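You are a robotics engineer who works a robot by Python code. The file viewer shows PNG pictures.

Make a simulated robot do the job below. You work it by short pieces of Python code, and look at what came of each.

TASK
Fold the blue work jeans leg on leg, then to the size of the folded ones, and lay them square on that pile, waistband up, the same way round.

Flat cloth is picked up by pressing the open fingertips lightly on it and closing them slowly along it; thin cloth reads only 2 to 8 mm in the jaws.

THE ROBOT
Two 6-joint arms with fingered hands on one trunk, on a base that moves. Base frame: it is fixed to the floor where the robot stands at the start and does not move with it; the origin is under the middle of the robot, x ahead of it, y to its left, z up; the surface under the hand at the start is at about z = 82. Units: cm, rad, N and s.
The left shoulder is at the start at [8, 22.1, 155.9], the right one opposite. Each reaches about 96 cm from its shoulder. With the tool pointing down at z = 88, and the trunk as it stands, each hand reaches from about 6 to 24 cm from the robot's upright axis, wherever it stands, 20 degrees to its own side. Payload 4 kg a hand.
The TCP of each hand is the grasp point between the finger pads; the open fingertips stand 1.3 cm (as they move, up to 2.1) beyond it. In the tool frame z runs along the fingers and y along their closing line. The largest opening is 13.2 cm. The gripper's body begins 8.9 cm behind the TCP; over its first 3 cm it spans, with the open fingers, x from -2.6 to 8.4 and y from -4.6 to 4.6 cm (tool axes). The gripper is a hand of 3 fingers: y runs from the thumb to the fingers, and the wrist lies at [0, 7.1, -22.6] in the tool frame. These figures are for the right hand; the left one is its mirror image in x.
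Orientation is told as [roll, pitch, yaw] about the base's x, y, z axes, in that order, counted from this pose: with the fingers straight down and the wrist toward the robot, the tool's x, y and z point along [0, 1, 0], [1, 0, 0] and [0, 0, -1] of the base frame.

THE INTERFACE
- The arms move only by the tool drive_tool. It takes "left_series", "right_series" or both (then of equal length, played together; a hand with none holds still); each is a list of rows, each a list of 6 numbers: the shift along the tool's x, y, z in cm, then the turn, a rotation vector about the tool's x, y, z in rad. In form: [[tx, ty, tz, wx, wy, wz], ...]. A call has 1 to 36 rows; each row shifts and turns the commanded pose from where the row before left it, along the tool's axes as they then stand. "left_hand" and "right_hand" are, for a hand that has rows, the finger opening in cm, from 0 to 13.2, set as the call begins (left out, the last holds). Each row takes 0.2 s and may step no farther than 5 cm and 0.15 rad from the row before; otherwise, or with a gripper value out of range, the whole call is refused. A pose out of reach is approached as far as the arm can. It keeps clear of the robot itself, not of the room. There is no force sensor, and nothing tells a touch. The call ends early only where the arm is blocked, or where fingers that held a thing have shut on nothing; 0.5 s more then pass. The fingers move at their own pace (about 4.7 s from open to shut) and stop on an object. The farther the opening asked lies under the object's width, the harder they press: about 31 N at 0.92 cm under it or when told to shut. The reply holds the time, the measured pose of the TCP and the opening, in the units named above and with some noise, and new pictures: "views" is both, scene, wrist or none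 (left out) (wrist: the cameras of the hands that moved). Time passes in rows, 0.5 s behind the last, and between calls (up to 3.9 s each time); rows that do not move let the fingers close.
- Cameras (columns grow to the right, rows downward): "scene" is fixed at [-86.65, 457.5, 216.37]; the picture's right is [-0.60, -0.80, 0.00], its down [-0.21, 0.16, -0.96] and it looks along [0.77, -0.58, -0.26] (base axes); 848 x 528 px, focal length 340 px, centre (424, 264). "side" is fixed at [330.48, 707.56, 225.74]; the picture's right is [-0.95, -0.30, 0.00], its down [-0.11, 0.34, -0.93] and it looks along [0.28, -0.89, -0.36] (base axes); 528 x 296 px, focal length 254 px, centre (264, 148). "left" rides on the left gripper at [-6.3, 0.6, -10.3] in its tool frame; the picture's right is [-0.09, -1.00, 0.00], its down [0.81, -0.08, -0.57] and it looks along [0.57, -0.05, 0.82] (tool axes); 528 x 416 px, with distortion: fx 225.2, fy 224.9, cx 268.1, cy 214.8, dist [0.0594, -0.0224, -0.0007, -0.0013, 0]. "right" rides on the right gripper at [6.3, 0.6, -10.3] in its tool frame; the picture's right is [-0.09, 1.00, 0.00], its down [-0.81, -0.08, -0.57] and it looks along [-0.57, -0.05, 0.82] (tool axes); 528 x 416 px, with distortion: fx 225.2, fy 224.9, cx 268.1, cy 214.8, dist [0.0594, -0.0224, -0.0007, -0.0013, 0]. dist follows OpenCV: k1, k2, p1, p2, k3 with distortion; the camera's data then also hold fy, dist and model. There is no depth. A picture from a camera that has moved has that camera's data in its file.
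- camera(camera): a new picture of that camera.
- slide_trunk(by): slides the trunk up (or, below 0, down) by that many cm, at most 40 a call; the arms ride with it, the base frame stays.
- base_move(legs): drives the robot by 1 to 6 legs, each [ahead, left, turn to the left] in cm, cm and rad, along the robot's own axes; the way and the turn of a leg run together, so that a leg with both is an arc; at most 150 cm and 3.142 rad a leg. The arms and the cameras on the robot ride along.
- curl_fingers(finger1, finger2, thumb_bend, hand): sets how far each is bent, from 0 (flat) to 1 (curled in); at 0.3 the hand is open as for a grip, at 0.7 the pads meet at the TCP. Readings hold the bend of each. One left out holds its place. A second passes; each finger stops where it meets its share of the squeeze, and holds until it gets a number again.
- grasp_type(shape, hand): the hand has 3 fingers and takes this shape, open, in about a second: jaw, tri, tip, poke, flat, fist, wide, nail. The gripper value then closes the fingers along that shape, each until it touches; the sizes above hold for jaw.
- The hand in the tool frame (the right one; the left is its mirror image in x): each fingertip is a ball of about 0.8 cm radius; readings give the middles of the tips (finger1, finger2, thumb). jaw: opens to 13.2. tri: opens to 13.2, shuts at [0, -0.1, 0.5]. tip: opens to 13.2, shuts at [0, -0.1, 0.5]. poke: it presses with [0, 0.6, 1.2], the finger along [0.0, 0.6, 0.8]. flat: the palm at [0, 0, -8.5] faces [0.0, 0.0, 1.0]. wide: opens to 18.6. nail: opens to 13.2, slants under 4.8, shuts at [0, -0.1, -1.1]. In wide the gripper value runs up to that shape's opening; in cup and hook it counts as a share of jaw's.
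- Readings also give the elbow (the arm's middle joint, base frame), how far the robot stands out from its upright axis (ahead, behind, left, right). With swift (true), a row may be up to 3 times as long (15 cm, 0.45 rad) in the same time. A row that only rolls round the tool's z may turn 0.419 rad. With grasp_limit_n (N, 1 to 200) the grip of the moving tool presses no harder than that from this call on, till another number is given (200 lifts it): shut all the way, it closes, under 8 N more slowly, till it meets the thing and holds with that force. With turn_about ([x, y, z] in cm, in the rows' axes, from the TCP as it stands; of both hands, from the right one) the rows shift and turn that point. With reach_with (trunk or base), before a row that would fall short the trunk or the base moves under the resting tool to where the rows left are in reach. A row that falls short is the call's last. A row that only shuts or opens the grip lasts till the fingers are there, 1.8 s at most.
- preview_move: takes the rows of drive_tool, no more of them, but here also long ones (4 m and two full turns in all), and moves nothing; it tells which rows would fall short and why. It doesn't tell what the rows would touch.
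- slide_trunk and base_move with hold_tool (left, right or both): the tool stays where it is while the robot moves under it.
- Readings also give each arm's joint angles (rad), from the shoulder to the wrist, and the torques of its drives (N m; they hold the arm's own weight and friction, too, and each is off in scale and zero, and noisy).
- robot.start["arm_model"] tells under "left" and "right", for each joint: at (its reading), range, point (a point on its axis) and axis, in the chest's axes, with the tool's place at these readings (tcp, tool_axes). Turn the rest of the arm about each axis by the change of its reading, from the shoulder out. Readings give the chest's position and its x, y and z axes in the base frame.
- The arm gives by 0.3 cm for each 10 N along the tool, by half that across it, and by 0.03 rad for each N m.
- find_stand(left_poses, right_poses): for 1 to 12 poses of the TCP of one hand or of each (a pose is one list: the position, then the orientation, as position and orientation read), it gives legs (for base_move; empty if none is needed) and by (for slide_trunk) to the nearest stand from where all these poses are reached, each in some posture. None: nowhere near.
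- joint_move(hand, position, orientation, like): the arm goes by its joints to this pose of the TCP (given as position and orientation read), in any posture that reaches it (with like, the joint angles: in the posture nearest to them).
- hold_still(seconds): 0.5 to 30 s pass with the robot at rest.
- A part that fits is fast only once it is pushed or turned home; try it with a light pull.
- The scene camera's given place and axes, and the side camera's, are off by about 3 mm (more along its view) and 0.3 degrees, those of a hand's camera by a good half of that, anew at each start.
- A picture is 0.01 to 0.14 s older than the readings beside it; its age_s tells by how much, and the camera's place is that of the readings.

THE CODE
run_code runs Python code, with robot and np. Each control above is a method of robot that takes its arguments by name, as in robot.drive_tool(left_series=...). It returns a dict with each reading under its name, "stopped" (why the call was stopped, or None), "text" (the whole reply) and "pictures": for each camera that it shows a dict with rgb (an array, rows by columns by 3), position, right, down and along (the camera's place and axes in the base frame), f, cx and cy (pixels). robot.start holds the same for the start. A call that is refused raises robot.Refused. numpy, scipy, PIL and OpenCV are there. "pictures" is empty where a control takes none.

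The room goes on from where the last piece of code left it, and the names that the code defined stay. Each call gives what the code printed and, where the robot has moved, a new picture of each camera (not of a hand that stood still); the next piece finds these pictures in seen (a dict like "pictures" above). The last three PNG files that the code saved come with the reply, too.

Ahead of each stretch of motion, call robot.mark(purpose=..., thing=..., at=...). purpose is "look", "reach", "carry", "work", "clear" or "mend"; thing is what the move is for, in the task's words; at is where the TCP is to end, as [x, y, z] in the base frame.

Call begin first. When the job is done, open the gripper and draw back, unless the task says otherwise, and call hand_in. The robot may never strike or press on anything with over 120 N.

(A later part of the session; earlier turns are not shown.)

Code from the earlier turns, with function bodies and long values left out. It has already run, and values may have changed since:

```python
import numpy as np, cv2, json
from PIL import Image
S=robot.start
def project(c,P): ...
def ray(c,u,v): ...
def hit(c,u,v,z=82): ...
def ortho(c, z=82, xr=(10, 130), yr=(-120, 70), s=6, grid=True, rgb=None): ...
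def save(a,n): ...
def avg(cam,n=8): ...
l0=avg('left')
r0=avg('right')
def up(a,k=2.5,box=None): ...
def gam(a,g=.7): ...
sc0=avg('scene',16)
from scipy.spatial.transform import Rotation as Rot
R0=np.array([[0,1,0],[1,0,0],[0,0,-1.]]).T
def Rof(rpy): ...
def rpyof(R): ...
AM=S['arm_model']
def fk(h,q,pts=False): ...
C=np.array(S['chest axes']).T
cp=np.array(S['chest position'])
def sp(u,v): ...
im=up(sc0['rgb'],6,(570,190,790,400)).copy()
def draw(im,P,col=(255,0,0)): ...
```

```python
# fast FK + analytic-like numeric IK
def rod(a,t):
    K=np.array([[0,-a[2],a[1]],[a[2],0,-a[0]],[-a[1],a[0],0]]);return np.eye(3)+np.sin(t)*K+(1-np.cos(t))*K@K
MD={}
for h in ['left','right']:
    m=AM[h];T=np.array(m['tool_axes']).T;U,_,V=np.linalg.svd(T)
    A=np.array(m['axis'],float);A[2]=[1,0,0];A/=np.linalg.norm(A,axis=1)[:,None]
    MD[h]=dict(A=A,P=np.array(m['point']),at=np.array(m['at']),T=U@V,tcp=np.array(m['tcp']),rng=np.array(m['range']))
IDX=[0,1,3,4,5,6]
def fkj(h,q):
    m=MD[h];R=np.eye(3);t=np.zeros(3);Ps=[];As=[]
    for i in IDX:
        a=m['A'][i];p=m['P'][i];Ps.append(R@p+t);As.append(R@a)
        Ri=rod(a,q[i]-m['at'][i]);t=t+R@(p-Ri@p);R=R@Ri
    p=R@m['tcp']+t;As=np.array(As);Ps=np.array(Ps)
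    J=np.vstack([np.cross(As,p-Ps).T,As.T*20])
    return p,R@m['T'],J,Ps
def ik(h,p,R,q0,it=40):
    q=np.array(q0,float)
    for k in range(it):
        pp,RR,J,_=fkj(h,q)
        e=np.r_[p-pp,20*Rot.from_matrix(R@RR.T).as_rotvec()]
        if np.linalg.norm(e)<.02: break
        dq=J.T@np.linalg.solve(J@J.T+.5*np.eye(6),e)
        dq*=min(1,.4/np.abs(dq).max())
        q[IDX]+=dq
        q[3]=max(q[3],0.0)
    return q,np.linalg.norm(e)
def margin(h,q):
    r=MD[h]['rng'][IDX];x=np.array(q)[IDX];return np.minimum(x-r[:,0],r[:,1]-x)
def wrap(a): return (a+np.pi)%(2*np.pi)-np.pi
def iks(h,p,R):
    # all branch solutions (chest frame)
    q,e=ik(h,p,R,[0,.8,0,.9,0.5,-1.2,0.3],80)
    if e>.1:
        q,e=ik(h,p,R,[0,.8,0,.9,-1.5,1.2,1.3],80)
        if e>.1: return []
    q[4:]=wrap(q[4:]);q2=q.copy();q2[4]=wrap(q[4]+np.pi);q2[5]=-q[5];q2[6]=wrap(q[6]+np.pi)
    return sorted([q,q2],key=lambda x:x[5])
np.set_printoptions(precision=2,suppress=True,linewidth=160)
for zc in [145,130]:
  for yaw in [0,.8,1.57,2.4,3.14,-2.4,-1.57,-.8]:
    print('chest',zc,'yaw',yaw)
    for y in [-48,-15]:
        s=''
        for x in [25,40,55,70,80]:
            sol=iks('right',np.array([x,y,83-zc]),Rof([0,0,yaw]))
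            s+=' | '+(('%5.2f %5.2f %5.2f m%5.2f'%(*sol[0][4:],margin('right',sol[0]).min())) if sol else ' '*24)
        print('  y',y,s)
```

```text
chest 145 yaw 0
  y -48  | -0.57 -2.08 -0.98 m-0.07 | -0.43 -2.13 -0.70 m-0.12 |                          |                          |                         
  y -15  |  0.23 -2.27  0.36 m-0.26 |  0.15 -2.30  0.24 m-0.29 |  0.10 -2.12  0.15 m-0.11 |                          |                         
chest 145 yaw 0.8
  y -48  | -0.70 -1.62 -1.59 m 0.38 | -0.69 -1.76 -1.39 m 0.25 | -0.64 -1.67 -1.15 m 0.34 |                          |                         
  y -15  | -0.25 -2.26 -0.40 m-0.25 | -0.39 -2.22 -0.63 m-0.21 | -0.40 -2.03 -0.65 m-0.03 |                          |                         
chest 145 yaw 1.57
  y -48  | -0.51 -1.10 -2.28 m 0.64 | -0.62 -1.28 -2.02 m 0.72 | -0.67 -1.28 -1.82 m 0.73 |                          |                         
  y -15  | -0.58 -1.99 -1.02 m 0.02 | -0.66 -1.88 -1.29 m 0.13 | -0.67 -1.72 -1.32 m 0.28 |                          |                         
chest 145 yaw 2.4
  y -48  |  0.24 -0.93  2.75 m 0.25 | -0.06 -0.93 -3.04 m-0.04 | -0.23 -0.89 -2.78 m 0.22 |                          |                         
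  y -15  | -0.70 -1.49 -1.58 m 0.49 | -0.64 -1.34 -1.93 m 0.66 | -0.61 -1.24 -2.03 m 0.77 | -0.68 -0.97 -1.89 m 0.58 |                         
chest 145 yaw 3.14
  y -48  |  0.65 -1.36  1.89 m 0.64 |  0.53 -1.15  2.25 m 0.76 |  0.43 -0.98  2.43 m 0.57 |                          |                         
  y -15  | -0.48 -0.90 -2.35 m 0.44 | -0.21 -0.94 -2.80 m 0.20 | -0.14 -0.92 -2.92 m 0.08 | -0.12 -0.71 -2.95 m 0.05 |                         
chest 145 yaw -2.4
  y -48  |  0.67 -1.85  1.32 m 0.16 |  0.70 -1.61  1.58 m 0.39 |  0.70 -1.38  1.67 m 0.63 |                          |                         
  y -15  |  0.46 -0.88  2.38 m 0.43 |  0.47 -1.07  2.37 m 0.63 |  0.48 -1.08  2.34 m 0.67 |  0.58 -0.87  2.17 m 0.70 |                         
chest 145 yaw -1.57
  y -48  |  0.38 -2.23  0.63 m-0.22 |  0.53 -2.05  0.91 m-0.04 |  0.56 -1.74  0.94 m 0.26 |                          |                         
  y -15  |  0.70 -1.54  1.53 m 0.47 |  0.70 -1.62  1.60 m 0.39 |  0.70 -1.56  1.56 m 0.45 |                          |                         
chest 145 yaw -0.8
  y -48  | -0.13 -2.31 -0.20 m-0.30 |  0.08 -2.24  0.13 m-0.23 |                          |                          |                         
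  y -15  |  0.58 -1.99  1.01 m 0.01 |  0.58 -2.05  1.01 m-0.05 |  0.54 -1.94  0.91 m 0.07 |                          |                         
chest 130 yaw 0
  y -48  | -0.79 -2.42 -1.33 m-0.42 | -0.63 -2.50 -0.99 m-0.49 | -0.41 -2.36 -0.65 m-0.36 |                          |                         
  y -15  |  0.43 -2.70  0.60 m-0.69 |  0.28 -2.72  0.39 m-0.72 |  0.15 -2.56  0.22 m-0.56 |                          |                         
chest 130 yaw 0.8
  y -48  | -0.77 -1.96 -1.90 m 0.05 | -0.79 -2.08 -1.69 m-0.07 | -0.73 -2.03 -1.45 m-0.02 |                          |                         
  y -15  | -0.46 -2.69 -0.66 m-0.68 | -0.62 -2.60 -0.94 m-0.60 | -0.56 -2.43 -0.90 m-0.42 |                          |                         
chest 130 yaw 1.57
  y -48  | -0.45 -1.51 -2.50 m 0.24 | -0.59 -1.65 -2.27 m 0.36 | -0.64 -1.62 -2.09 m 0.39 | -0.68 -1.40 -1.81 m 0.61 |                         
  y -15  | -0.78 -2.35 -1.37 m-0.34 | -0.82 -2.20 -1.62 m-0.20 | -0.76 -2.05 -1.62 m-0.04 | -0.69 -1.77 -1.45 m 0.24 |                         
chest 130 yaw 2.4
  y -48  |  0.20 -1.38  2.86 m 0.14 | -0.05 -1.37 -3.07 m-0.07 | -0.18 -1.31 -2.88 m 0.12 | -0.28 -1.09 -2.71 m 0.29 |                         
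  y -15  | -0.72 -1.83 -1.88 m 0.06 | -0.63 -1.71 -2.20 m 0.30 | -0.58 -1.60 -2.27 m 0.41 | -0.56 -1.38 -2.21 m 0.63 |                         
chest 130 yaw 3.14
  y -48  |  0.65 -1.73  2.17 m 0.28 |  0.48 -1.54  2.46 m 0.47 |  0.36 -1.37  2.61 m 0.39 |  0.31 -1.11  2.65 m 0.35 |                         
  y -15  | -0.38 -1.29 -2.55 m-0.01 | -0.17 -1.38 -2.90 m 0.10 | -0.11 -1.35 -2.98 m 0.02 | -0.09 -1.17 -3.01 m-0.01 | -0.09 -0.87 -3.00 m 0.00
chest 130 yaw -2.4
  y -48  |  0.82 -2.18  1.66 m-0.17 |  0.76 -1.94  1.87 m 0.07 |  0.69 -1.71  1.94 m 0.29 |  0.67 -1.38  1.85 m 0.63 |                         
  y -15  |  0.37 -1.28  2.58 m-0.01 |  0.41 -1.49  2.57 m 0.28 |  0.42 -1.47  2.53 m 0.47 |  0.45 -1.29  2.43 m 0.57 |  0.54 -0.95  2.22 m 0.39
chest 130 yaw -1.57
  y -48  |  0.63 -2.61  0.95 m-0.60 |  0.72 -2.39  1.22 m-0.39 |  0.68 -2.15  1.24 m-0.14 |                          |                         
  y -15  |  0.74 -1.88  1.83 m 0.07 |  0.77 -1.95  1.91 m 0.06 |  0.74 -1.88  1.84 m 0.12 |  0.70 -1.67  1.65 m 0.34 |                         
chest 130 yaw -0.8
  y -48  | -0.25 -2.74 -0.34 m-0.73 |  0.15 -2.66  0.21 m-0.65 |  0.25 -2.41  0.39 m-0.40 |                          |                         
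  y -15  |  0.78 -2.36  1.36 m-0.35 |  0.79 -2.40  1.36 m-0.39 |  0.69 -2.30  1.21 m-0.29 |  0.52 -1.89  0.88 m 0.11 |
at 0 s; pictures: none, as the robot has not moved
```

```python
TH=-0.111
RT=Rot.from_euler('z',TH).as_matrix()   # table frame -> base frame
def T2B(p): return RT@np.array(p,float)
def B2T(p): return RT.T@np.array(p,float)
def Rt(yaw,pitch=0,roll=0):
    # tool rotation in table frame: yaw about z, then lean about table b (pitch) and a (roll)
    return Rot.from_euler('x',roll).as_matrix()@Rot.from_euler('y',pitch).as_matrix()@Rof([0,0,yaw])
def camT(c):
    d=dict(c)
    for k in ['position','right','down','along']: d[k]=B2T(c[k])
    return d
def best(h,p,R,base,zc):
    s=iks(h,np.array(p,float)-np.array([base[0],base[1],zc]),R)
    if not s: return None
    return s[0]
for ba in [4,8,12]:
  for zc in [145,138,130]:
    out=[]
    for (a,z,pit) in [(78,84,0),(52,104,0),(26,85,0),(26,85,-.5)]:
        q=best('right',[a,-77,z],Rt(np.pi,pit),(ba,-27),zc)
        out.append('none' if q is None else '%s %.2f'%(q[[0,3,5,6]],margin('right',q).min()))
    print(ba,zc,out)
print()
for ba in [4,8,12]:
  for zc in [145,138,130]:
    out=[]
    for (a,z,yaw) in [(26,84,.6),(52,104,1.0),(78,85,1.0),(78,85,1.57)]:
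        q=best('right',[a,-77,z],Rt(yaw),(ba,-27),zc)
        out.append('none' if q is None else '%s %.2f'%(q[[0,3,5,6]],margin('right',q).min()))
    print(ba,zc,out)
o=ortho(camT(l0),xr=(10,95),yr=(-90,40),s=9);o2=ortho(camT(r0),xr=(10,95),yr=(-90,40),s=9)
o[:,440:]=o2[:,440:]
save(gam(o),'a.png')
```

```text
4 145 ['none', '[ 0.7   1.92 -1.61  2.59] 0.40', '[ 1.31  1.92 -1.49  1.84] 0.52', '[ 1.66  1.75 -1.63  1.47] 0.20']
4 138 ['none', '[ 0.7   2.   -1.78  2.67] 0.22', '[ 1.31  2.11 -1.65  1.96] 0.36', '[ 1.66  1.96 -1.7   1.65] 0.20']
4 130 ['[ 0.44  0.71 -0.98  2.6 ] 0.40', '[ 0.7   2.05 -1.97  2.76] 0.04', '[ 1.31  2.29 -1.85  2.13] 0.16', '[ 1.66  2.17 -1.78  1.88] 0.21']
8 145 ['none', '[ 0.76  2.02 -1.66  2.55] 0.35', '[ 1.45  1.94 -1.57  1.73] 0.42', '[ 1.8   1.73 -1.76  1.42] 0.06']
8 138 ['[ 0.47  0.73 -0.88  2.52] 0.48', '[ 0.76  2.1  -1.84  2.65] 0.17', '[ 1.45  2.13 -1.73  1.86] 0.28', '[ 1.8   1.95 -1.83  1.61] 0.07']
8 130 ['[ 0.47  1.01 -1.12  2.62] 0.38', '[ 0.76  2.15 -2.03  2.76] -0.02', '[ 1.45  2.31 -1.92  2.04] 0.08', '[ 1.8   2.16 -1.91  1.85] 0.07']
12 145 ['[ 0.5   0.68 -0.76  2.4 ] 0.60', '[ 0.83  2.11 -1.71  2.51] 0.30', '[ 1.59  1.94 -1.66  1.62] 0.27', '[ 1.93  1.71 -1.88  1.37] -0.07']
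12 138 ['[ 0.5   1.   -1.    2.54] 0.47', '[ 0.83  2.19 -1.89  2.62] 0.12', '[ 1.59  2.13 -1.82  1.76] 0.19', '[ 1.93  1.92 -1.96  1.57] -0.06']
12 130 ['[ 0.5   1.22 -1.21  2.62] 0.38', '[ 0.83  2.24 -2.09  2.75] -0.08', '[ 1.59  2.31 -2.01  1.94] 0.00', '[ 1.93  2.13 -2.03  1.82] -0.06']

4 145 ['[ 0.87  1.83 -1.7  -1.55] 0.31', '[ 0.46  1.71 -2.04 -1.87] -0.04', 'none', 'none']
4 138 ['[ 0.87  2.02 -1.85 -1.69] 0.15', '[ 0.46  1.79 -2.16 -2.02] -0.15', 'none', 'none']
4 130 ['[ 0.87  2.2  -2.03 -1.87] -0.03', '[ 0.46  1.83 -2.27 -2.2 ] -0.26', 'none', 'none']
8 145 ['[ 0.98  1.89 -1.63 -1.62] 0.38', '[ 0.5   1.84 -2.05 -1.93] -0.04', 'none', 'none']
8 138 ['[ 0.97  2.08 -1.78 -1.76] 0.22', '[ 0.5   1.92 -2.17 -2.09] -0.17', 'none', 'none']
8 130 ['[ 0.97  2.27 -1.97 -1.94] 0.04', '[ 0.5   1.97 -2.29 -2.29] -0.28', 'none', '[ 0.32  0.73 -1.41 -1.85] 0.60']
12 145 ['[ 1.1   1.93 -1.54 -1.71] 0.47', '[ 0.55  1.96 -2.05 -1.99] -0.04', 'none', 'none']
12 138 ['[ 1.1   2.13 -1.7  -1.84] 0.31', '[ 0.55  2.04 -2.18 -2.16] -0.17', 'none', '[ 0.34  0.77 -1.31 -1.8 ] 0.69']
12 130 ['[ 1.1   2.32 -1.89 -2.02] 0.12', '[ 0.55  2.09 -2.3  -2.38] -0.29', '[ 0.34  0.71 -1.75 -1.42] 0.26', '[ 0.34  1.03 -1.5  -1.96] 0.50']
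at 0 s; pictures: a.png
```

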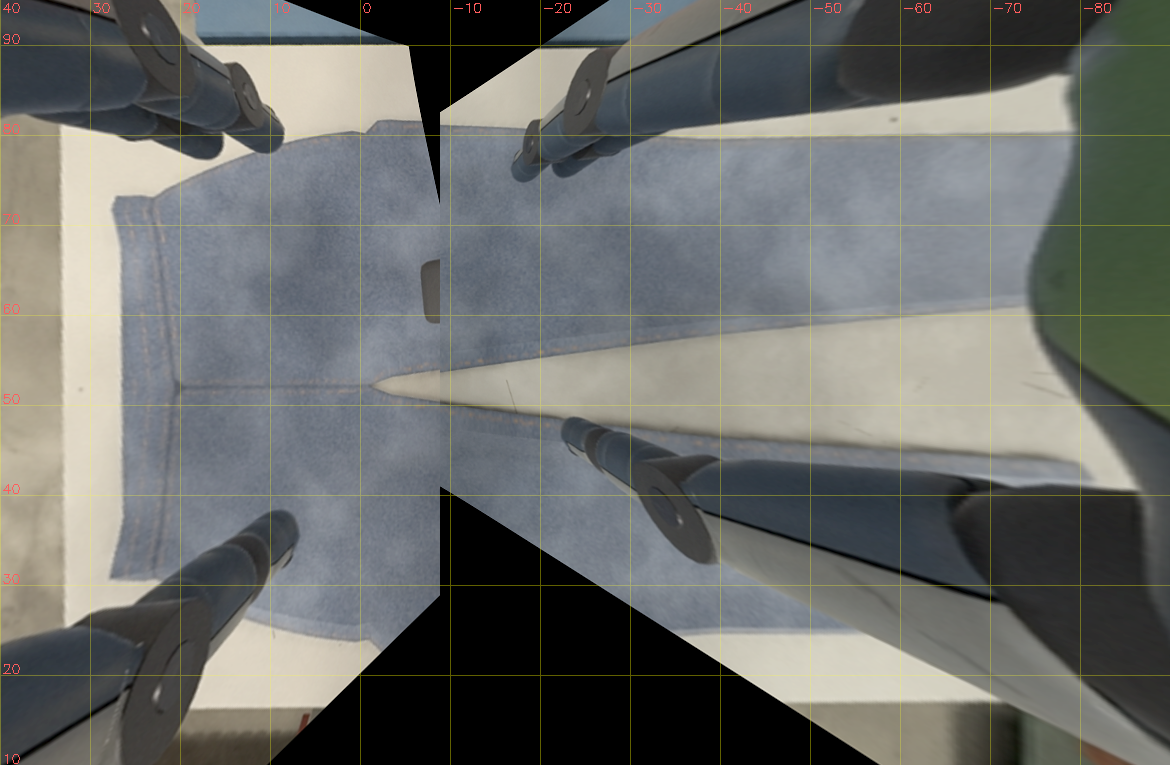

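```python
last=S
def base_to(a,b,heading=TH,**kw):
    global last
    x,y,hd=last['robot x, y, heading']
    tgt=T2B([a,b,0]);d=tgt[:2]-np.array([x,y]);dt=heading-hd
    ang=hd+dt/2
    k=1 if abs(dt)<1e-6 else (dt/2)/np.sin(dt/2)
    ah=(np.cos(ang)*d[0]+np.sin(ang)*d[1])*k;lf=(-np.sin(ang)*d[0]+np.cos(ang)*d[1])*k
    last=robot.base_move(legs=[[float(ah),float(lf),float(dt)]],**kw);return last
def poseT(h,r=None):
    r=r or last
    return B2T(r[h+'_position']),RT.T@Rof(r[h+'_orientation'])
def show(r=None):
    r=r or last
    print('t',r['clock'],'stopped',r['stopped'],'base',B2T([*r['robot x, y, heading'][:2],0])[:2],round(r['robot x, y, heading'][2]-TH,3),'chest z',r['chest position'][2])
    for h in ['left','right']:
        p,R=poseT(h,r);print(' ',h,p,rpyof(R),'w',r[h+'_grip_width'],'q',np.array(r[h+'_joint angles'])[IDX],'tau',np.array(r[h+'_joint torques'])[IDX])
robot.mark(purpose='reach',thing='blue work jeans',at=[float(v) for v in T2B([69,-49,94])])
base_to(9,-27);show();print(last['text'])
```

```text
t 2.6 stopped None base [  8.66 -25.69] -0.003 chest z 155.92
  left [ 68.74 -33.64 104.23] [ 0.  0. -0.] w 13.19 q [-0.46  0.95  0.43  0.32 -2.    0.5 ] tau [-0.52 23.39  6.67  0.13 -0.62  0.04]
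  right [ 68.66 -48.51  94.16] [ 0.    0.01 -0.  ] w 13.19 q [ 0.    0.68  0.64  0.   -2.02  0.  ] tau [ 0.09 20.11  6.63  0.07 -0.49  0.04]
clock: 2.6
left_position: [64.59, -41.05, 104.23]
left_orientation: [0.004, 0.003, -0.114]
left_grip_width: 13.19
left_shape: jaw
left_bend: [0.3, 0.3, 0.3]
left_fingertips: [[-1.14, 7.39, 0.46], [1.2, 7.41, 0.43], [0.01, -7.48, 0.32]]
left_joint angles: [-0.463, 0.953, 0.0, 0.428, 0.319, -2.004, 0.504]
left_joint torques: [-0.52, 23.39, -0.46, 6.67, 0.13, -0.62, 0.04]
left_elbow: [43.6, -23.7, 137.3]
right_position: [62.86, -55.82, 94.16]
right_orientation: [0.002, 0.005, -0.113]
right_grip_width: 13.19
right_shape: jaw
right_bend: [0.3, 0.3, 0.3]
right_fingertips: [[1.22, 7.42, 0.54], [-1.18, 7.33, 0.46], [-0.02, -7.48, 0.39]]
right_joint angles: [0.0, 0.681, 0.0, 0.641, 0.0, -2.019, 0.0]
right_joint torques: [0.09, 20.11, 0.23, 6.63, 0.07, -0.49, 0.04]
right_elbow: [37.5, -52.8, 129.2]
trunk travel left (down, up): [-81.2, 2.8]
robot x, y, heading: [5.76, -26.49, -0.114]
stands out: [74.0, 29.0, 31.0, 30.0]
chest position: [6.31, -27.35, 155.92]
chest axes: [[0.9937, -0.1124, -0.0042], [0.1124, 0.9937, 0.0022], [0.0039, -0.0026, 1.0]]
at 3 s; pictures: scene, right, left, side
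```

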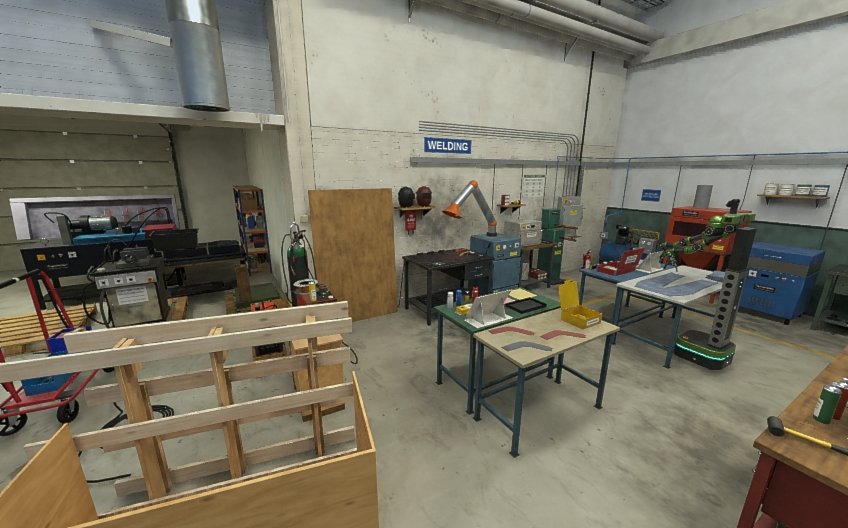

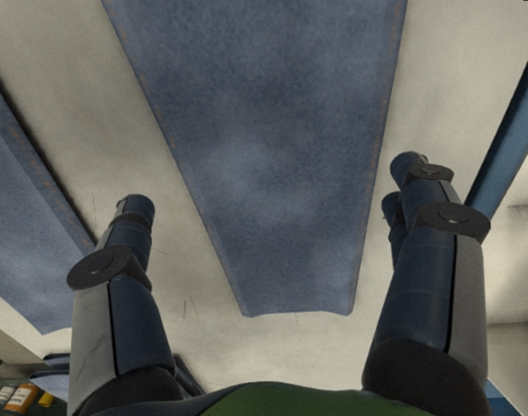

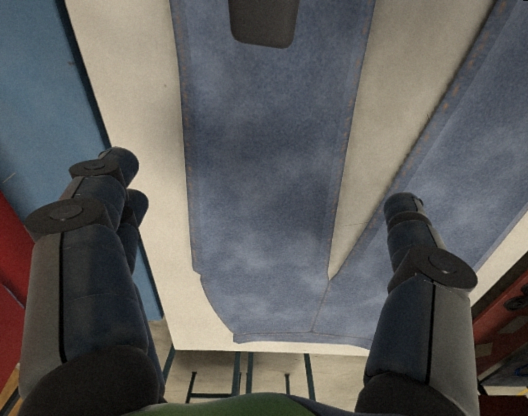

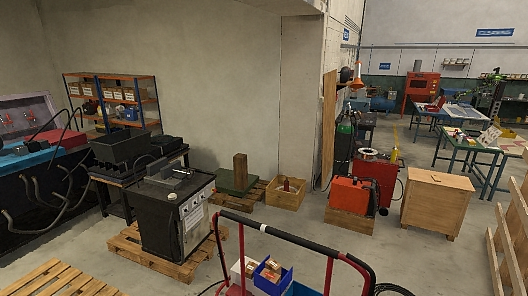

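```python
l1=camT(avg('left'));r1=camT(avg('right'));l0T=camT(l0);r0T=camT(r0)
o=ortho(l1,xr=(10,95),yr=(-110,40),s=8);o2=ortho(r1,xr=(10,95),yr=(-110,40),s=8)
o[:,660:]=o2[:,660:]
save(gam(o),'a.png')
def chestT(r=None):
    r=r or last
    return B2T(r['chest position']),RT.T@np.array(r['chest axes']).T
def camfrom(h,p,R):
    s=1 if h=='right' else -1
    def n(v): v=np.array(v,float);return v/np.linalg.norm(v)
    c0=S['pictures'][h];p0=np.array(S[h+'_position']);Rr=Rof(S[h+'_orientation'])
    d=dict(c0);d['position']=p+R@Rr.T@(c0['position']-p0)
    for k in ['right','down','along']: d[k]=R@Rr.T@c0[k]
    return d
cP,cR=chestT()
pile=np.array([[a,b,z] for a in (17,49) for b in (-124,-86) for z in (82,89)],float)
res=[];rng=np.random.default_rng(0)
for k in range(30000):
    q=np.array([rng.uniform(.4,1.5),rng.uniform(0,1.2),0,rng.uniform(.2,1.8),rng.uniform(-.3,.9),rng.uniform(-1.85,-.6),rng.uniform(-.3,1.8)])
    p,R,_,_=fkj('right',q);p=cP+cR@p;R=cR@R
    if p[2]<102 or p[0]<25: continue
    c=camfrom('right',p,R);uv=project(c,pile)
    if np.isnan(uv).any(): continue
    ok=((uv[:,0]>15)&(uv[:,0]<513)&(uv[:,1]>10)&((uv[:,1]<150)|((uv[:,0]>160)&(uv[:,0]<385)&(uv[:,1]<370))))
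    if ok.sum()<8: continue
    ar=cv2.contourArea(cv2.convexHull(uv[1::2].astype(np.float32)))
    res.append((ar,q,p,rpyof(R),c['position']))
res.sort(key=lambda x:-x[0])
for r in res[:12]: print(round(r[0]),r[1][IDX],r[2],r[3],r[4])
```

```text
67320 [ 1.32  0.94  0.55  0.54 -1.35  1.66] [  36.83 -113.98  106.91] [ 0.07 -0.15 -3.09] [  38.13 -119.49  117.64]
55863 [ 1.46  0.96  0.61  0.62 -1.51  1.62] [  29.56 -115.28  110.64] [ 0.02 -0.08 -3.1 ] [  30.06 -121.39  121.11]
53699 [ 1.24  0.81  0.88  0.37 -1.46  1.71] [  38.28 -113.23  110.01] [ 0.18 -0.29 -3.04] [  41.39 -117.25  121.02]
46543 [ 1.06  0.69  1.02  0.36 -1.35  1.61] [  49.27 -109.27  108.17] [ 0.35 -0.29 -2.86] [  52.65 -110.73  119.73]
44594 [ 1.23  0.64  1.28  0.55 -1.59  1.65] [  41.84 -109.36  113.89] [ 0.29 -0.13 -2.9 ] [  43.46 -112.09  125.6 ]
43737 [ 1.32  0.75  1.11  0.64 -1.59  1.69] [  38.63 -112.35  114.85] [ 0.21 -0.04 -2.99] [  39.18 -116.35  126.3 ]
42036 [ 0.87  0.37  1.46  0.15 -1.43  1.56] [ 50.99 -98.11 106.46] [ 0.46 -0.5  -2.69] [ 56.19 -96.68 117.34]
41681 [ 1.39  0.42  1.62  0.66 -1.52  1.52] [  33.79 -109.21  115.83] [ 0.54 -0.04 -2.98] [  33.7  -109.24  127.96]
40206 [ 0.83  0.53  1.16 -0.03 -1.3   1.75] [  52.4  -101.85  105.27] [ 0.48 -0.6  -2.87] [  58.77 -100.9   115.55]
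39004 [ 0.86  0.51  1.3   0.3  -1.47  1.56] [ 56.27 -97.73 106.81] [ 0.35 -0.37 -2.58] [ 60.74 -97.65 118.09]
37318 [ 1.01  0.52  1.52  0.47 -1.69  1.61] [  50.71 -100.06  114.87] [ 0.35 -0.22 -2.65] [  53.69 -101.2   126.58]
36271 [ 1.37  0.51  1.64  0.45 -1.63  1.79] [  30.27 -109.38  119.32] [ 0.43 -0.15  3.08] [  31.43 -110.84  131.32]
at 3 s; pictures: a.png
```

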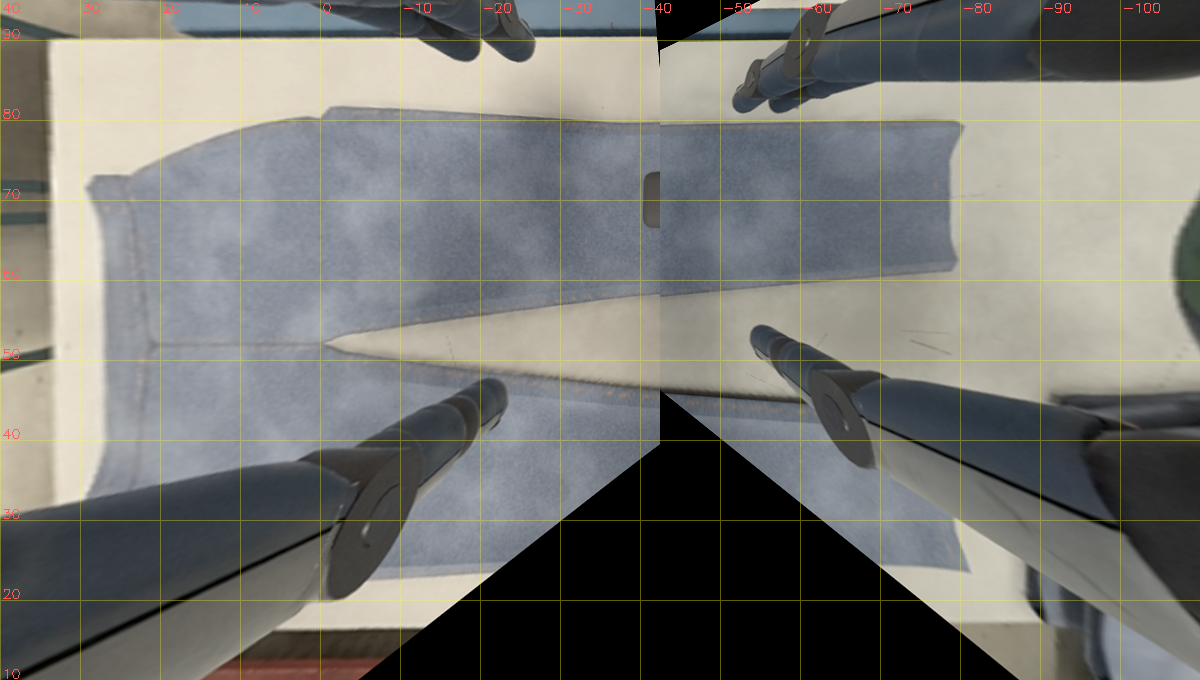

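```python
from scipy.spatial.transform import Slerp
def rows_from(p,R,poses):
    rows=[]
    for (p2,R2) in poses:
        t=R.T@(np.array(p2)-p);w=Rot.from_matrix(R.T@R2).as_rotvec()
        rows.append([float(v) for v in np.r_[t,w]]);p=np.array(p2,float);R=R2
    return rows
def ease(n,e=.25):
    # n samples in (0,1], trapezoid speed
    t=(np.arange(n)+.5)/n;v=np.minimum(1,np.minimum(t,1-t)/e+.15) if e>0 else np.ones(n)
    return np.cumsum(v)/v.sum()
def qT(h,q,r=None):
    cP,cR=chestT(r);p,R,_,_=fkj(h,q);return cP+cR@p,cR@R
def ikT(h,p,R,q0,r=None,dz=0):
    cP,cR=chestT(r);return ik(h,cR.T@(np.array(p,float)-cP-[0,0,dz]),cR.T@R,q0)
def jpath(h,p1,R1,n,seed=None,bump=0):
    p0,Rs=poseT(h);q0,_=ikT(h,p0,Rs,last[h+'_joint angles'])
    q1,e=ikT(h,p1,R1,seed if seed is not None else q0)
    assert e<.1,e
    out=[]
    for s in ease(n):
        p,R=qT(h,q0+(q1-q0)*s);p=p+[0,0,bump*np.sin(np.pi*s)];out.append((p,R))
    return out
def check(h,poses,dz=0,verbose=False,q=None):
    q=np.array(last[h+'_joint angles']) if q is None else q;mm=[];dq=0
    for p,R in poses:
        q2,e=ikT(h,p,R,q,dz=dz);dq=max(dq,np.abs(q2-q).max());q=q2;m=margin(h,q);mm.append(m.min() if e<.1 else -9)
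        if verbose: print(np.array(p),rpyof(R),q[IDX],round(mm[-1],2))
    print(h,'min margin',round(min(mm),2),'at row',int(np.argmin(mm)),'max dq',round(dq,2),'end q',q[IDX],'min z',round(min(p[2] for p,_ in poses),1))
    return q
CMD={}
def go(L=None,R=None,lw=None,rw=None,preview=False,fromcmd=False,**kw):
    global last
    a={}
    for h,P,w in (('left',L,lw),('right',R,rw)):
        if P is None: continue
        p,Rm=CMD[h] if fromcmd else poseT(h)
        rows=rows_from(p,Rm,P);A=np.array(rows)
        mt,mr=np.linalg.norm(A[:,:3],axis=1).max(),np.linalg.norm(A[:,3:],axis=1).max()
        if preview: print(h,len(rows),'max step',round(mt,2),round(mr,3))
        a[h+'_series']=rows
        if w is not None and not preview: a[h+'_hand']=float(w)
    if preview:
        r=robot.preview_move(**a);print(r['text']);return r
    last=robot.drive_tool(**a,**kw)
    for h,P in (('left',L),('right',R)):
        if P is not None: CMD[h]=(np.array(P[-1][0],float),P[-1][1])
    show();return last
def mark(purpose,thing,pT): robot.mark(purpose=purpose,thing=thing,at=[round(float(v),1) for v in T2B(pT)])
PR=jpath('right',[40,-109,112],Rof([.2,-.2,-3.0]),30,seed=[1.24,.81,0,.88,.37,-1.46,1.71],bump=3)
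PL=jpath('left',[52,26,114],Rt(np.pi),30,seed=[.7,.6,0,1.5,-.5,-1.3,-2.3])
check('right',PR,verbose=True);check('left',PL,verbose=True)
go(PL,PR,preview=True)
```

```text
[ 68.91 -49.13  94.33] [-0.   -0.   -0.03] [ 0.01  0.71  0.58  0.   -1.99  0.01] 0.02
[ 69.29 -50.13  94.61] [-0.01 -0.02 -0.06] [ 0.03  0.71  0.6   0.01 -1.99  0.04] 0.02
[ 69.77 -51.52  95.02] [-0.03 -0.04 -0.12] [ 0.05  0.7   0.62  0.02 -1.99  0.07] 0.02
[ 70.31 -53.34  95.55] [-0.04 -0.06 -0.19] [ 0.08  0.7   0.65  0.03 -1.99  0.12] 0.02
[ 70.87 -55.59  96.22] [-0.05 -0.09 -0.27] [ 0.12  0.69  0.69  0.05 -1.99  0.17] 0.02
[ 71.36 -58.29  97.02] [-0.07 -0.13 -0.37] [ 0.17  0.69  0.73  0.06 -1.98  0.24] 0.02
[ 71.7  -61.39  97.96] [-0.08 -0.17 -0.48] [ 0.22  0.69  0.76  0.08 -1.98  0.31] 0.03
[ 71.81 -64.53  98.91] [-0.08 -0.2  -0.6 ] [ 0.27  0.68  0.8   0.1  -1.97  0.38] 0.03
[ 71.7  -67.67  99.85] [-0.09 -0.24 -0.71] [ 0.32  0.68  0.83  0.12 -1.96  0.46] 0.04
[ 71.35 -70.8  100.8 ] [-0.08 -0.27 -0.83] [ 0.36  0.68  0.86  0.14 -1.95  0.53] 0.05
[ 70.78 -73.91 101.72] [-0.08 -0.3  -0.96] [ 0.41  0.68  0.89  0.16 -1.94  0.61] 0.07
[ 70.   -76.96 102.63] [-0.07 -0.33 -1.08] [ 0.46  0.68  0.92  0.18 -1.93  0.68] 0.08
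[ 69.01 -79.95 103.5 ] [-0.05 -0.35 -1.2 ] [ 0.51  0.68  0.94  0.2  -1.91  0.75] 0.1
[ 67.81 -82.85 104.34] [-0.03 -0.37 -1.33] [ 0.56  0.68  0.96  0.22 -1.89  0.83] 0.11
[ 66.44 -85.65 105.14] [-0.01 -0.39 -1.46] [ 0.61  0.68  0.98  0.23 -1.88  0.9 ] 0.13
[ 64.89 -88.34 105.9 ] [ 0.01 -0.4  -1.59] [ 0.66  0.69  1.    0.25 -1.86  0.97] 0.15
[ 63.18 -90.9  106.61] [ 0.03 -0.4  -1.72] [ 0.71  0.69  1.02  0.27 -1.84  1.04] 0.17
[ 61.33 -93.34 107.28] [ 0.06 -0.41 -1.85] [ 0.76  0.69  1.04  0.29 -1.81  1.11] 0.19
[ 59.35 -95.63 107.9 ] [ 0.08 -0.4  -1.98] [ 0.81  0.69  1.06  0.31 -1.79  1.18] 0.22
[ 57.26 -97.78 108.49] [ 0.11 -0.39 -2.11] [ 0.86  0.69  1.07  0.32 -1.77  1.26] 0.24
[ 55.08 -99.78 109.03] [ 0.13 -0.38 -2.24] [ 0.91  0.68  1.09  0.34 -1.74  1.33] 0.26
[  52.81 -101.63  109.55] [ 0.15 -0.36 -2.37] [ 0.96  0.68  1.11  0.36 -1.72  1.39] 0.29
[  50.48 -103.33  110.03] [ 0.17 -0.34 -2.49] [ 1.01  0.68  1.12  0.38 -1.69  1.46] 0.31
[  48.1  -104.89  110.5 ] [ 0.18 -0.31 -2.61] [ 1.06  0.68  1.14  0.4  -1.67  1.53] 0.34
[  45.96 -106.14  110.9 ] [ 0.19 -0.28 -2.72] [ 1.11  0.68  1.16  0.41 -1.65  1.59] 0.36
[  44.12 -107.11  111.24] [ 0.2  -0.26 -2.81] [ 1.14  0.67  1.17  0.43 -1.63  1.64] 0.38
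[  42.6  -107.86  111.51] [ 0.2  -0.24 -2.88] [ 1.17  0.67  1.18  0.44 -1.61  1.68] 0.39
[  41.41 -108.41  111.73] [ 0.2  -0.22 -2.94] [ 1.2   0.67  1.19  0.45 -1.6   1.72] 0.41
[  40.54 -108.78  111.89] [ 0.2  -0.21 -2.98] [ 1.22  0.67  1.2   0.45 -1.59  1.74] 0.41
[  40.   -109.01  111.99] [ 0.2 -0.2 -3. ] [ 1.23  0.67  1.2   0.46 -1.59  1.75] 0.42
right min margin 0.02 at row 3 max dq 0.07 end q [ 1.23  0.67  1.2   0.46 -1.59  1.75] min z 94.3
[ 69.22 -33.51 104.19] [-0.03 -0.01 -0.02] [-0.45  1.03  0.25  0.31 -1.91  0.43] 0.1
[ 70.04 -33.3  104.13] [-0.07 -0.03 -0.04] [-0.43  1.03  0.26  0.31 -1.89  0.37] 0.11
[ 71.12 -32.97 104.12] [-0.14 -0.05 -0.08] [-0.41  1.02  0.29  0.31 -1.89  0.28] 0.12
[ 72.44 -32.47 104.2 ] [-0.21 -0.09 -0.13] [-0.37  0.99  0.34  0.32 -1.88  0.18] 0.13
[ 73.91 -31.73 104.46] [-0.29 -0.15 -0.18] [-0.34  0.97  0.39  0.32 -1.87  0.05] 0.13
[ 75.44 -30.68 104.95] [-0.38 -0.23 -0.24] [-0.29  0.94  0.45  0.33 -1.86 -0.11] 0.14
[ 76.88 -29.24 105.7 ] [-0.46 -0.33 -0.3 ] [-0.24  0.91  0.52  0.34 -1.85 -0.28] 0.15
[ 77.98 -27.56 106.6 ] [-0.53 -0.44 -0.37] [-0.18  0.87  0.6   0.35 -1.84 -0.45] 0.16
[ 78.71 -25.63 107.61] [-0.57 -0.56 -0.45] [-0.13  0.84  0.67  0.35 -1.83 -0.62] 0.17
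[ 79.07 -23.48 108.65] [-0.59 -0.68 -0.54] [-0.08  0.8   0.74  0.36 -1.82 -0.8 ] 0.18
[ 79.04 -21.14 109.67] [-0.58 -0.8  -0.64] [-0.03  0.77  0.81  0.37 -1.81 -0.97] 0.19
[ 78.65 -18.64 110.62] [-0.53 -0.91 -0.79] [ 0.02  0.73  0.88  0.38 -1.8  -1.14] 0.2
[ 77.92 -16.   111.45] [-0.42 -1.   -0.98] [ 0.08  0.7   0.95  0.38 -1.79 -1.31] 0.21
[ 76.87 -13.25 112.13] [-0.24 -1.07 -1.24] [ 0.13  0.66  1.03  0.39 -1.78 -1.49] 0.22
[ 75.56 -10.42 112.65] [-0.   -1.09 -1.55] [ 0.18  0.63  1.1   0.4  -1.77 -1.66] 0.23
[ 74.02  -7.53 112.98] [ 0.24 -1.07 -1.87] [ 0.23  0.59  1.17  0.41 -1.76 -1.83] 0.24
[ 72.31  -4.59 113.15] [ 0.42 -1.   -2.13] [ 0.29  0.56  1.24  0.41 -1.75 -2.01] 0.25
[ 70.46  -1.62 113.15] [ 0.53 -0.91 -2.33] [ 0.34  0.52  1.31  0.42 -1.75 -2.18] 0.26
[ 68.53   1.38 113.04] [ 0.59 -0.8  -2.47] [ 0.39  0.49  1.39  0.43 -1.74 -2.35] 0.27
[ 66.54   4.4  112.84] [ 0.6  -0.68 -2.58] [ 0.44  0.45  1.46  0.44 -1.73 -2.52] 0.28
[ 64.54   7.44 112.61] [ 0.58 -0.56 -2.67] [ 0.49  0.42  1.53  0.44 -1.72 -2.7 ] 0.29
[ 62.53  10.48 112.4 ] [ 0.54 -0.44 -2.75] [ 0.55  0.38  1.6   0.45 -1.71 -2.87] 0.13
[ 60.53  13.52 112.27] [ 0.47 -0.33 -2.82] [ 0.6   0.35  1.67  0.46 -1.7  -3.04] -0.04
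[ 58.54  16.54 112.29] [ 0.39 -0.23 -2.89] [ 0.65  0.31  1.75  0.47 -1.69 -3.21] -0.21
[ 56.79  19.17 112.46] [ 0.3  -0.15 -2.95] [ 0.7   0.28  1.81  0.47 -1.68 -3.37] -0.37
[ 55.31  21.36 112.76] [ 0.21 -0.09 -3.01] [ 0.74  0.26  1.86  0.48 -1.67 -3.5 ] -0.5
[ 54.09  23.12 113.12] [ 0.14 -0.05 -3.06] [ 0.77  0.24  1.91  0.48 -1.66 -3.6 ] -0.6
[ 53.13  24.47 113.48] [ 0.08 -0.02 -3.1 ] [ 0.79  0.22  1.94  0.49 -1.66 -3.69] -0.69
[ 52.44  25.42 113.79] [ 0.03 -0.01 -3.12] [ 0.81  0.21  1.97  0.49 -1.66 -3.75] -0.75
[ 52.  26. 114.] [-0.    0.   -3.14] [ 0.82  0.2   1.98  0.49 -1.65 -3.78] -0.78
left min margin -0.78 at row 29 max dq 0.17 end q [ 0.82  0.2   1.98  0.49 -1.65 -3.78] min z 104.1
left 30 max step 3.65 0.16
right 30 max step 3.29 0.124
left hand would fall short: row 23, 24, 25, 26, 27, 28, 29, 30 (row 23: joint 6 at its end (1 is at the shoulder); short by 0.7 cm and 0.035 rad; another posture of the arm reaches the last pose; with reach_with the robot looks for a place from which the rows are in reach)
left fingertips at the last pose, as now bent (base frame): [[46.9, 22.5, 113.5], [46.7, 20.1, 113.5], [61.6, 19.6, 113.7]]
right fingertips at the last pose, as now bent (base frame): [[20.2, -114.1, 113.5], [20.0, -111.7, 113.0], [34.7, -112.4, 110.4]]
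at 3 s; pictures: scene, side
```

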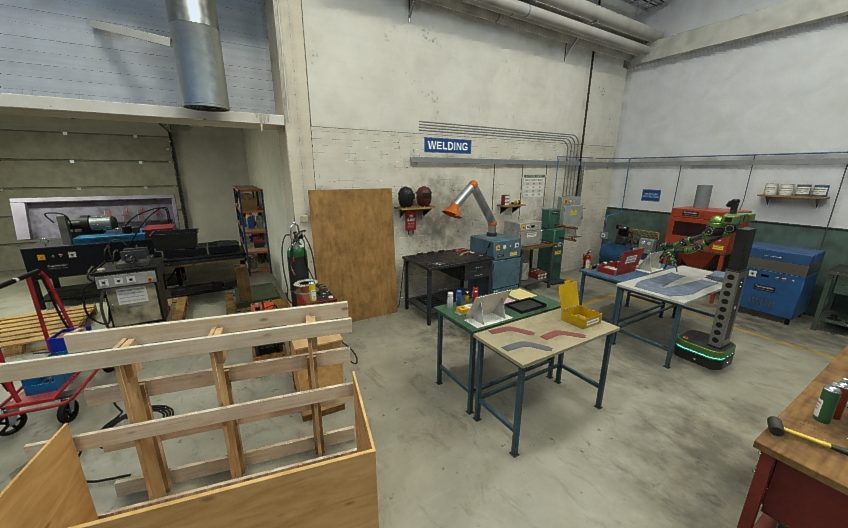

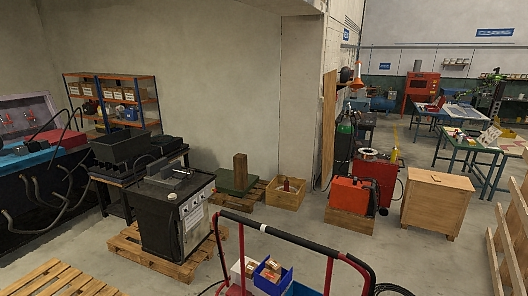

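```python
PL=jpath('left',[52,26,114],Rt(np.pi),30,seed=[.7,.6,0,1.5,.5,-1.6,2.4])
check('left',PL)
r=go(PL,PR,preview=True)
if 'fall short' not in r['text'].replace('no row would fall short','') or 'would fall short: row' not in r['text']:
    mark('look','pile of folded jeans',PR[-1][0])
    go(PL,PR)
    r2=camT(avg('right'));l2=camT(avg('left'))
    save(gam(up(r2['rgb'])),'a.png');save(gam(up(l2['rgb'])),'b.png')
```

```text
left min margin 0.1 at row 0 max dq 0.17 end q [ 0.82  0.2   1.98  0.49 -1.65  2.5 ] min z 103.7
left 30 max step 3.6 0.132
right 30 max step 3.29 0.124
every row is in reach
left fingertips at the last pose, as now bent (base frame): [[46.9, 22.5, 113.5], [46.7, 20.1, 113.5], [61.6, 19.6, 113.7]]
right fingertips at the last pose, as now bent (base frame): [[20.2, -114.1, 113.5], [20.0, -111.7, 113.0], [34.7, -112.4, 110.4]]
t 9.8 stopped None base [  8.66 -25.67] -0.001 chest z 155.92
  left [ 51.53  26.33 114.05] [ 0.    0.   -3.14] w 13.19 q [ 0.84  0.2   1.99  0.5  -1.66  2.49] tau [-0.47 13.51  6.74  0.27  0.34 -0.08]
  right [  39.74 -108.85  112.29] [ 0.2 -0.2 -3. ] w 13.19 q [ 1.23  0.67  1.22  0.46 -1.6   1.76] tau [ 0.86 21.12  7.86  0.32  0.29 -0.05]
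at 10 s; pictures: scene, right, left, side, a.png, b.png
```

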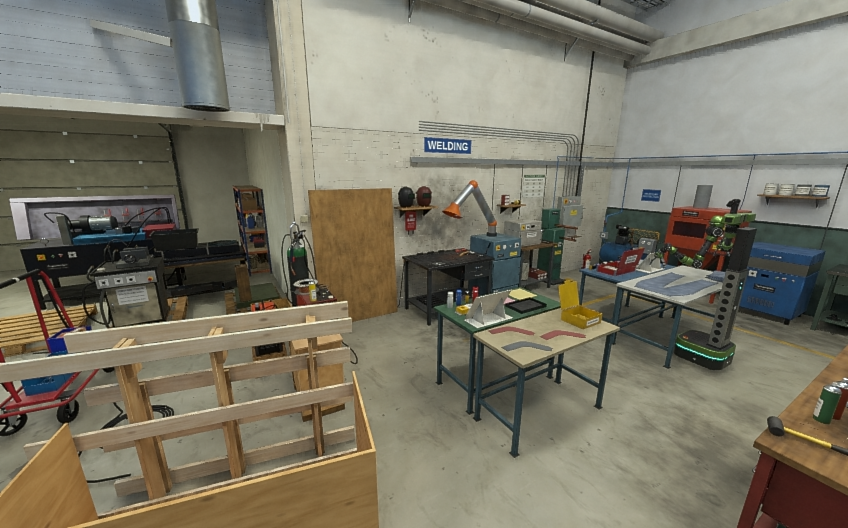

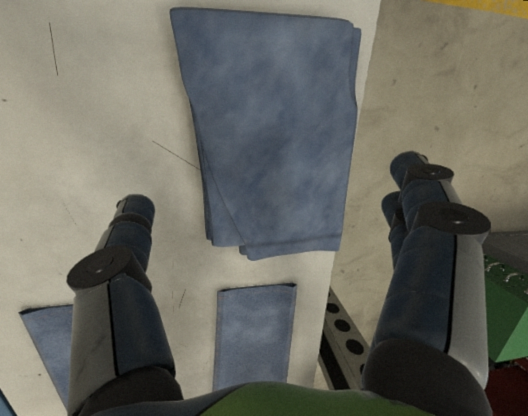

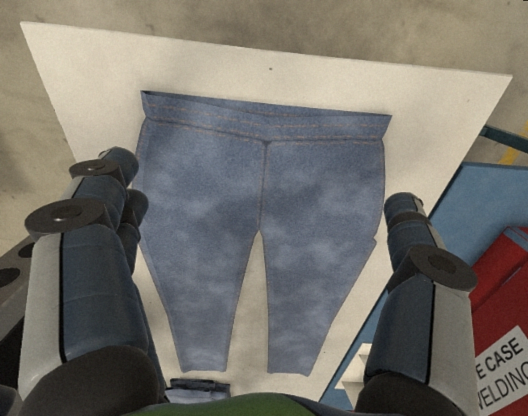

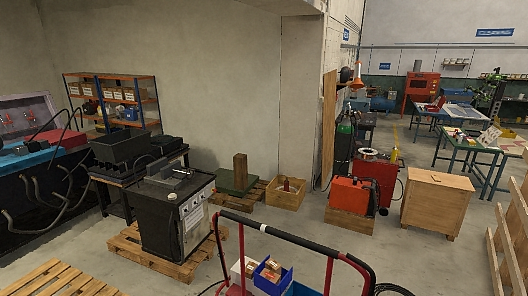

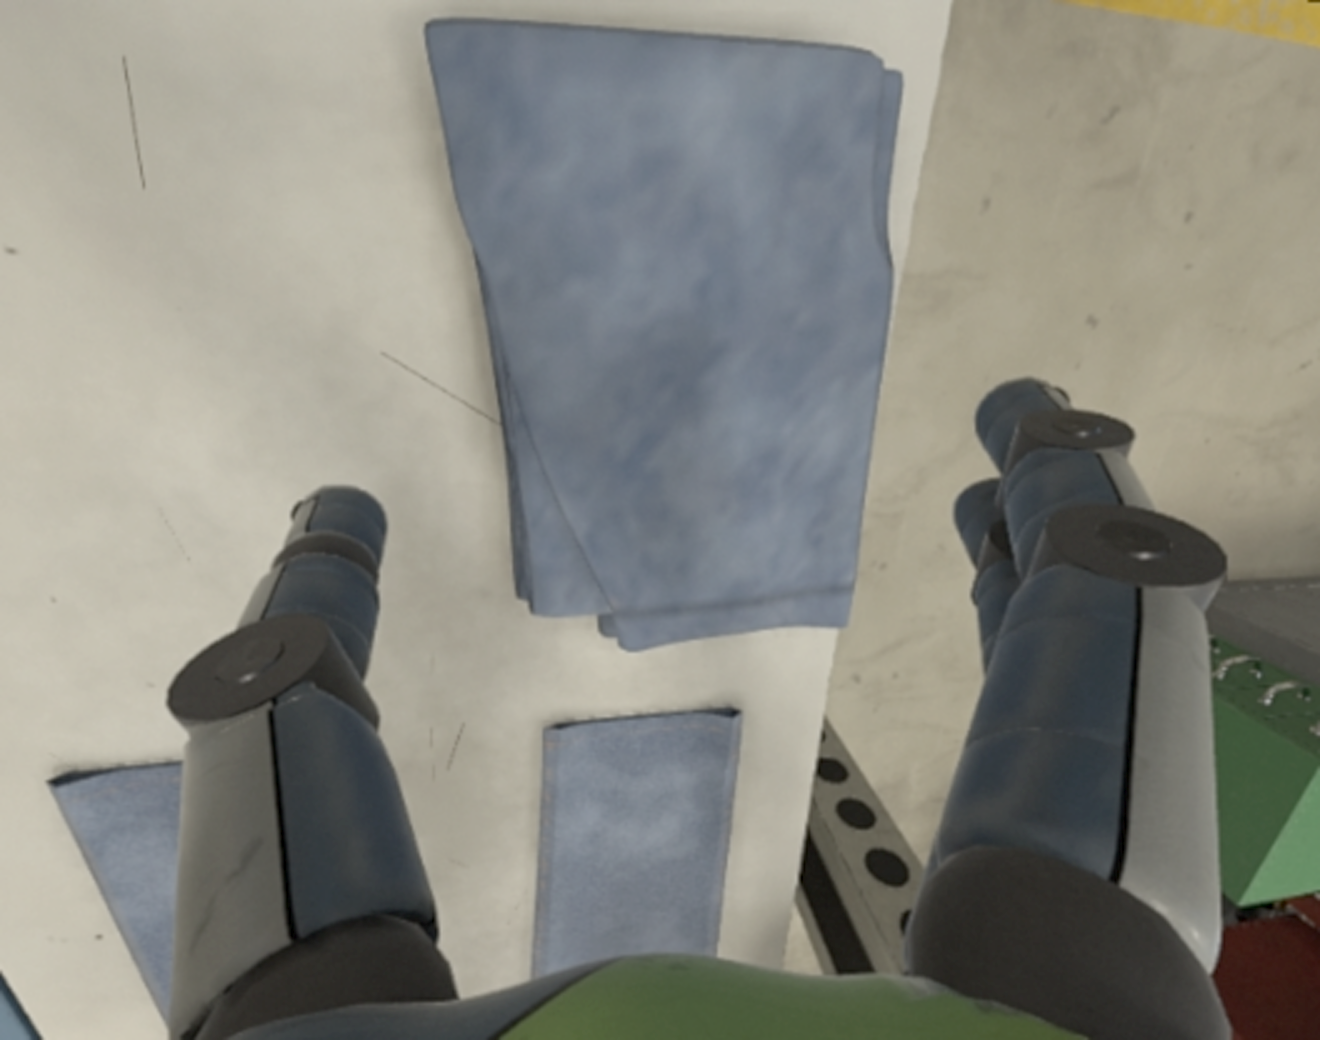

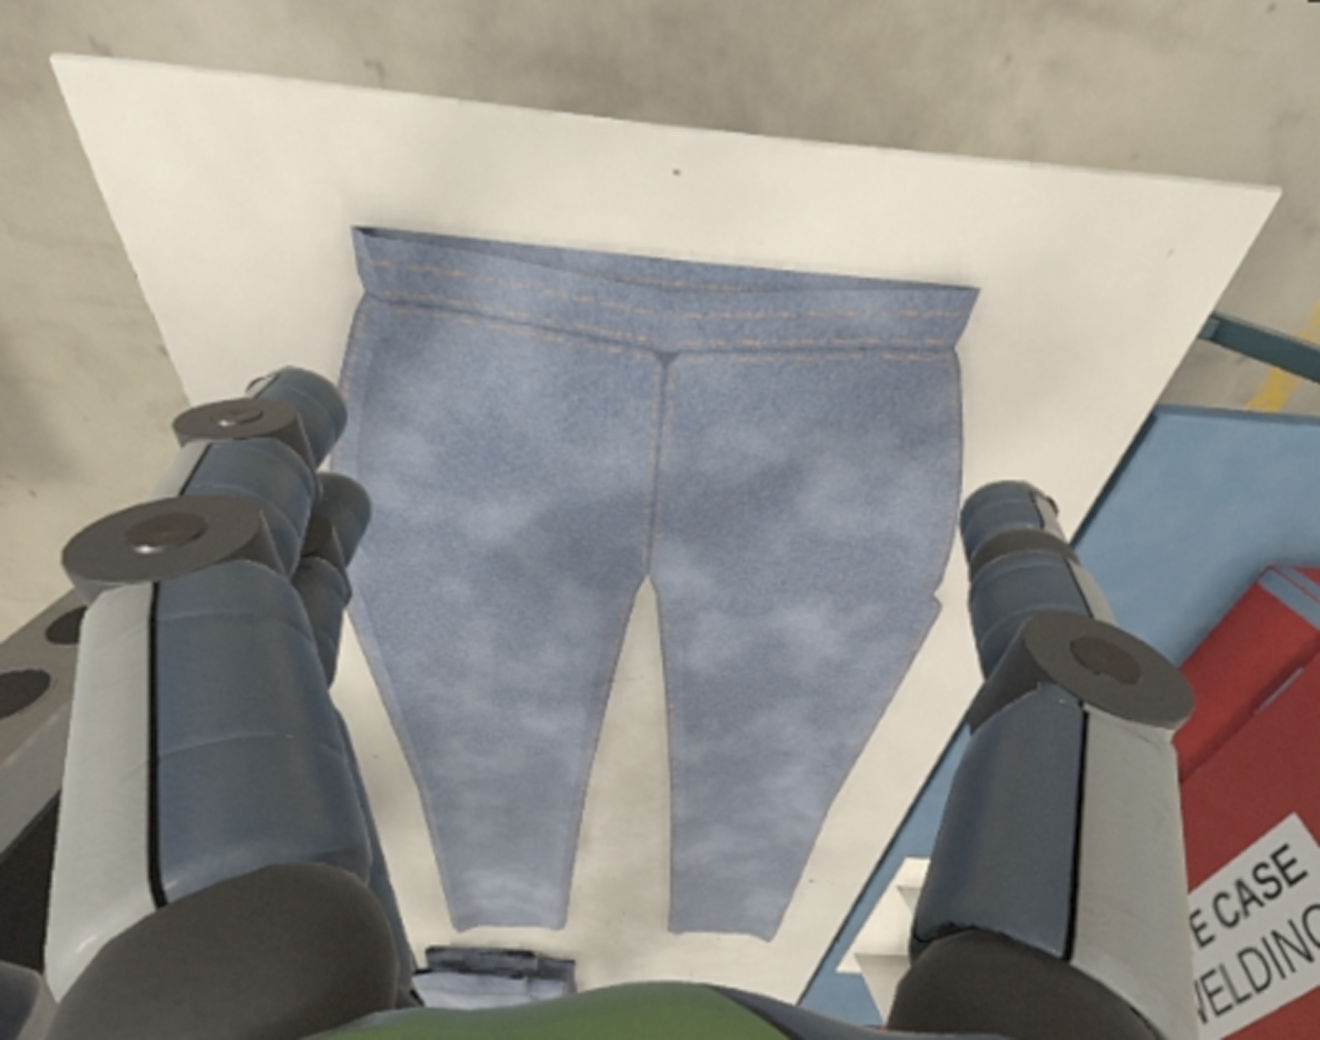

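```python
def tri(obs):
    A=np.zeros((3,3));b=np.zeros(3)
    for c,u,v in obs:
        d=ray(c,u,v);M=np.eye(3)-np.outer(d,d);A+=M;b+=M@c['position']
    p=np.linalg.solve(A,b)
    return p,[np.round(project(c,p)-[u,v],1).tolist() for c,u,v in obs]
def crop(c,box,k=6,g=.6):
    a=gam(up(c['rgb'],k,box),g).copy()
    for u in range((box[0]//10+1)*10,box[2],10):
        x=int((u-box[0]+.5)*k);cv2.line(a,(x,0),(x,6),(255,0,0),1);cv2.putText(a,str(u),(x-12,18),0,.4,(255,0,0),1)
    for v in range((box[1]//10+1)*10,box[3],10):
        y=int((v-box[1]+.5)*k);cv2.line(a,(0,y),(6,y),(255,0,0),1);cv2.putText(a,str(v),(8,y+4),0,.4,(255,0,0),1)
    return a
a1=crop(r1,(10,320,230,416),6,.5);a2=crop(l2,(150,360,260,416),12,.5)
save(np.vstack([a1,a2]),'a.png')
save(crop(r2,(160,0,380,300),4),'b.png')
o=ortho(l2,xr=(10,95),yr=(-135,40),s=7.5);o2=ortho(r2,xr=(10,95),yr=(-135,40),s=7.5)
o[:,750:]=o2[:,750:]
save(gam(o),'c.png')
```

```text
at 10 s; pictures: a.png, b.png, c.png
```

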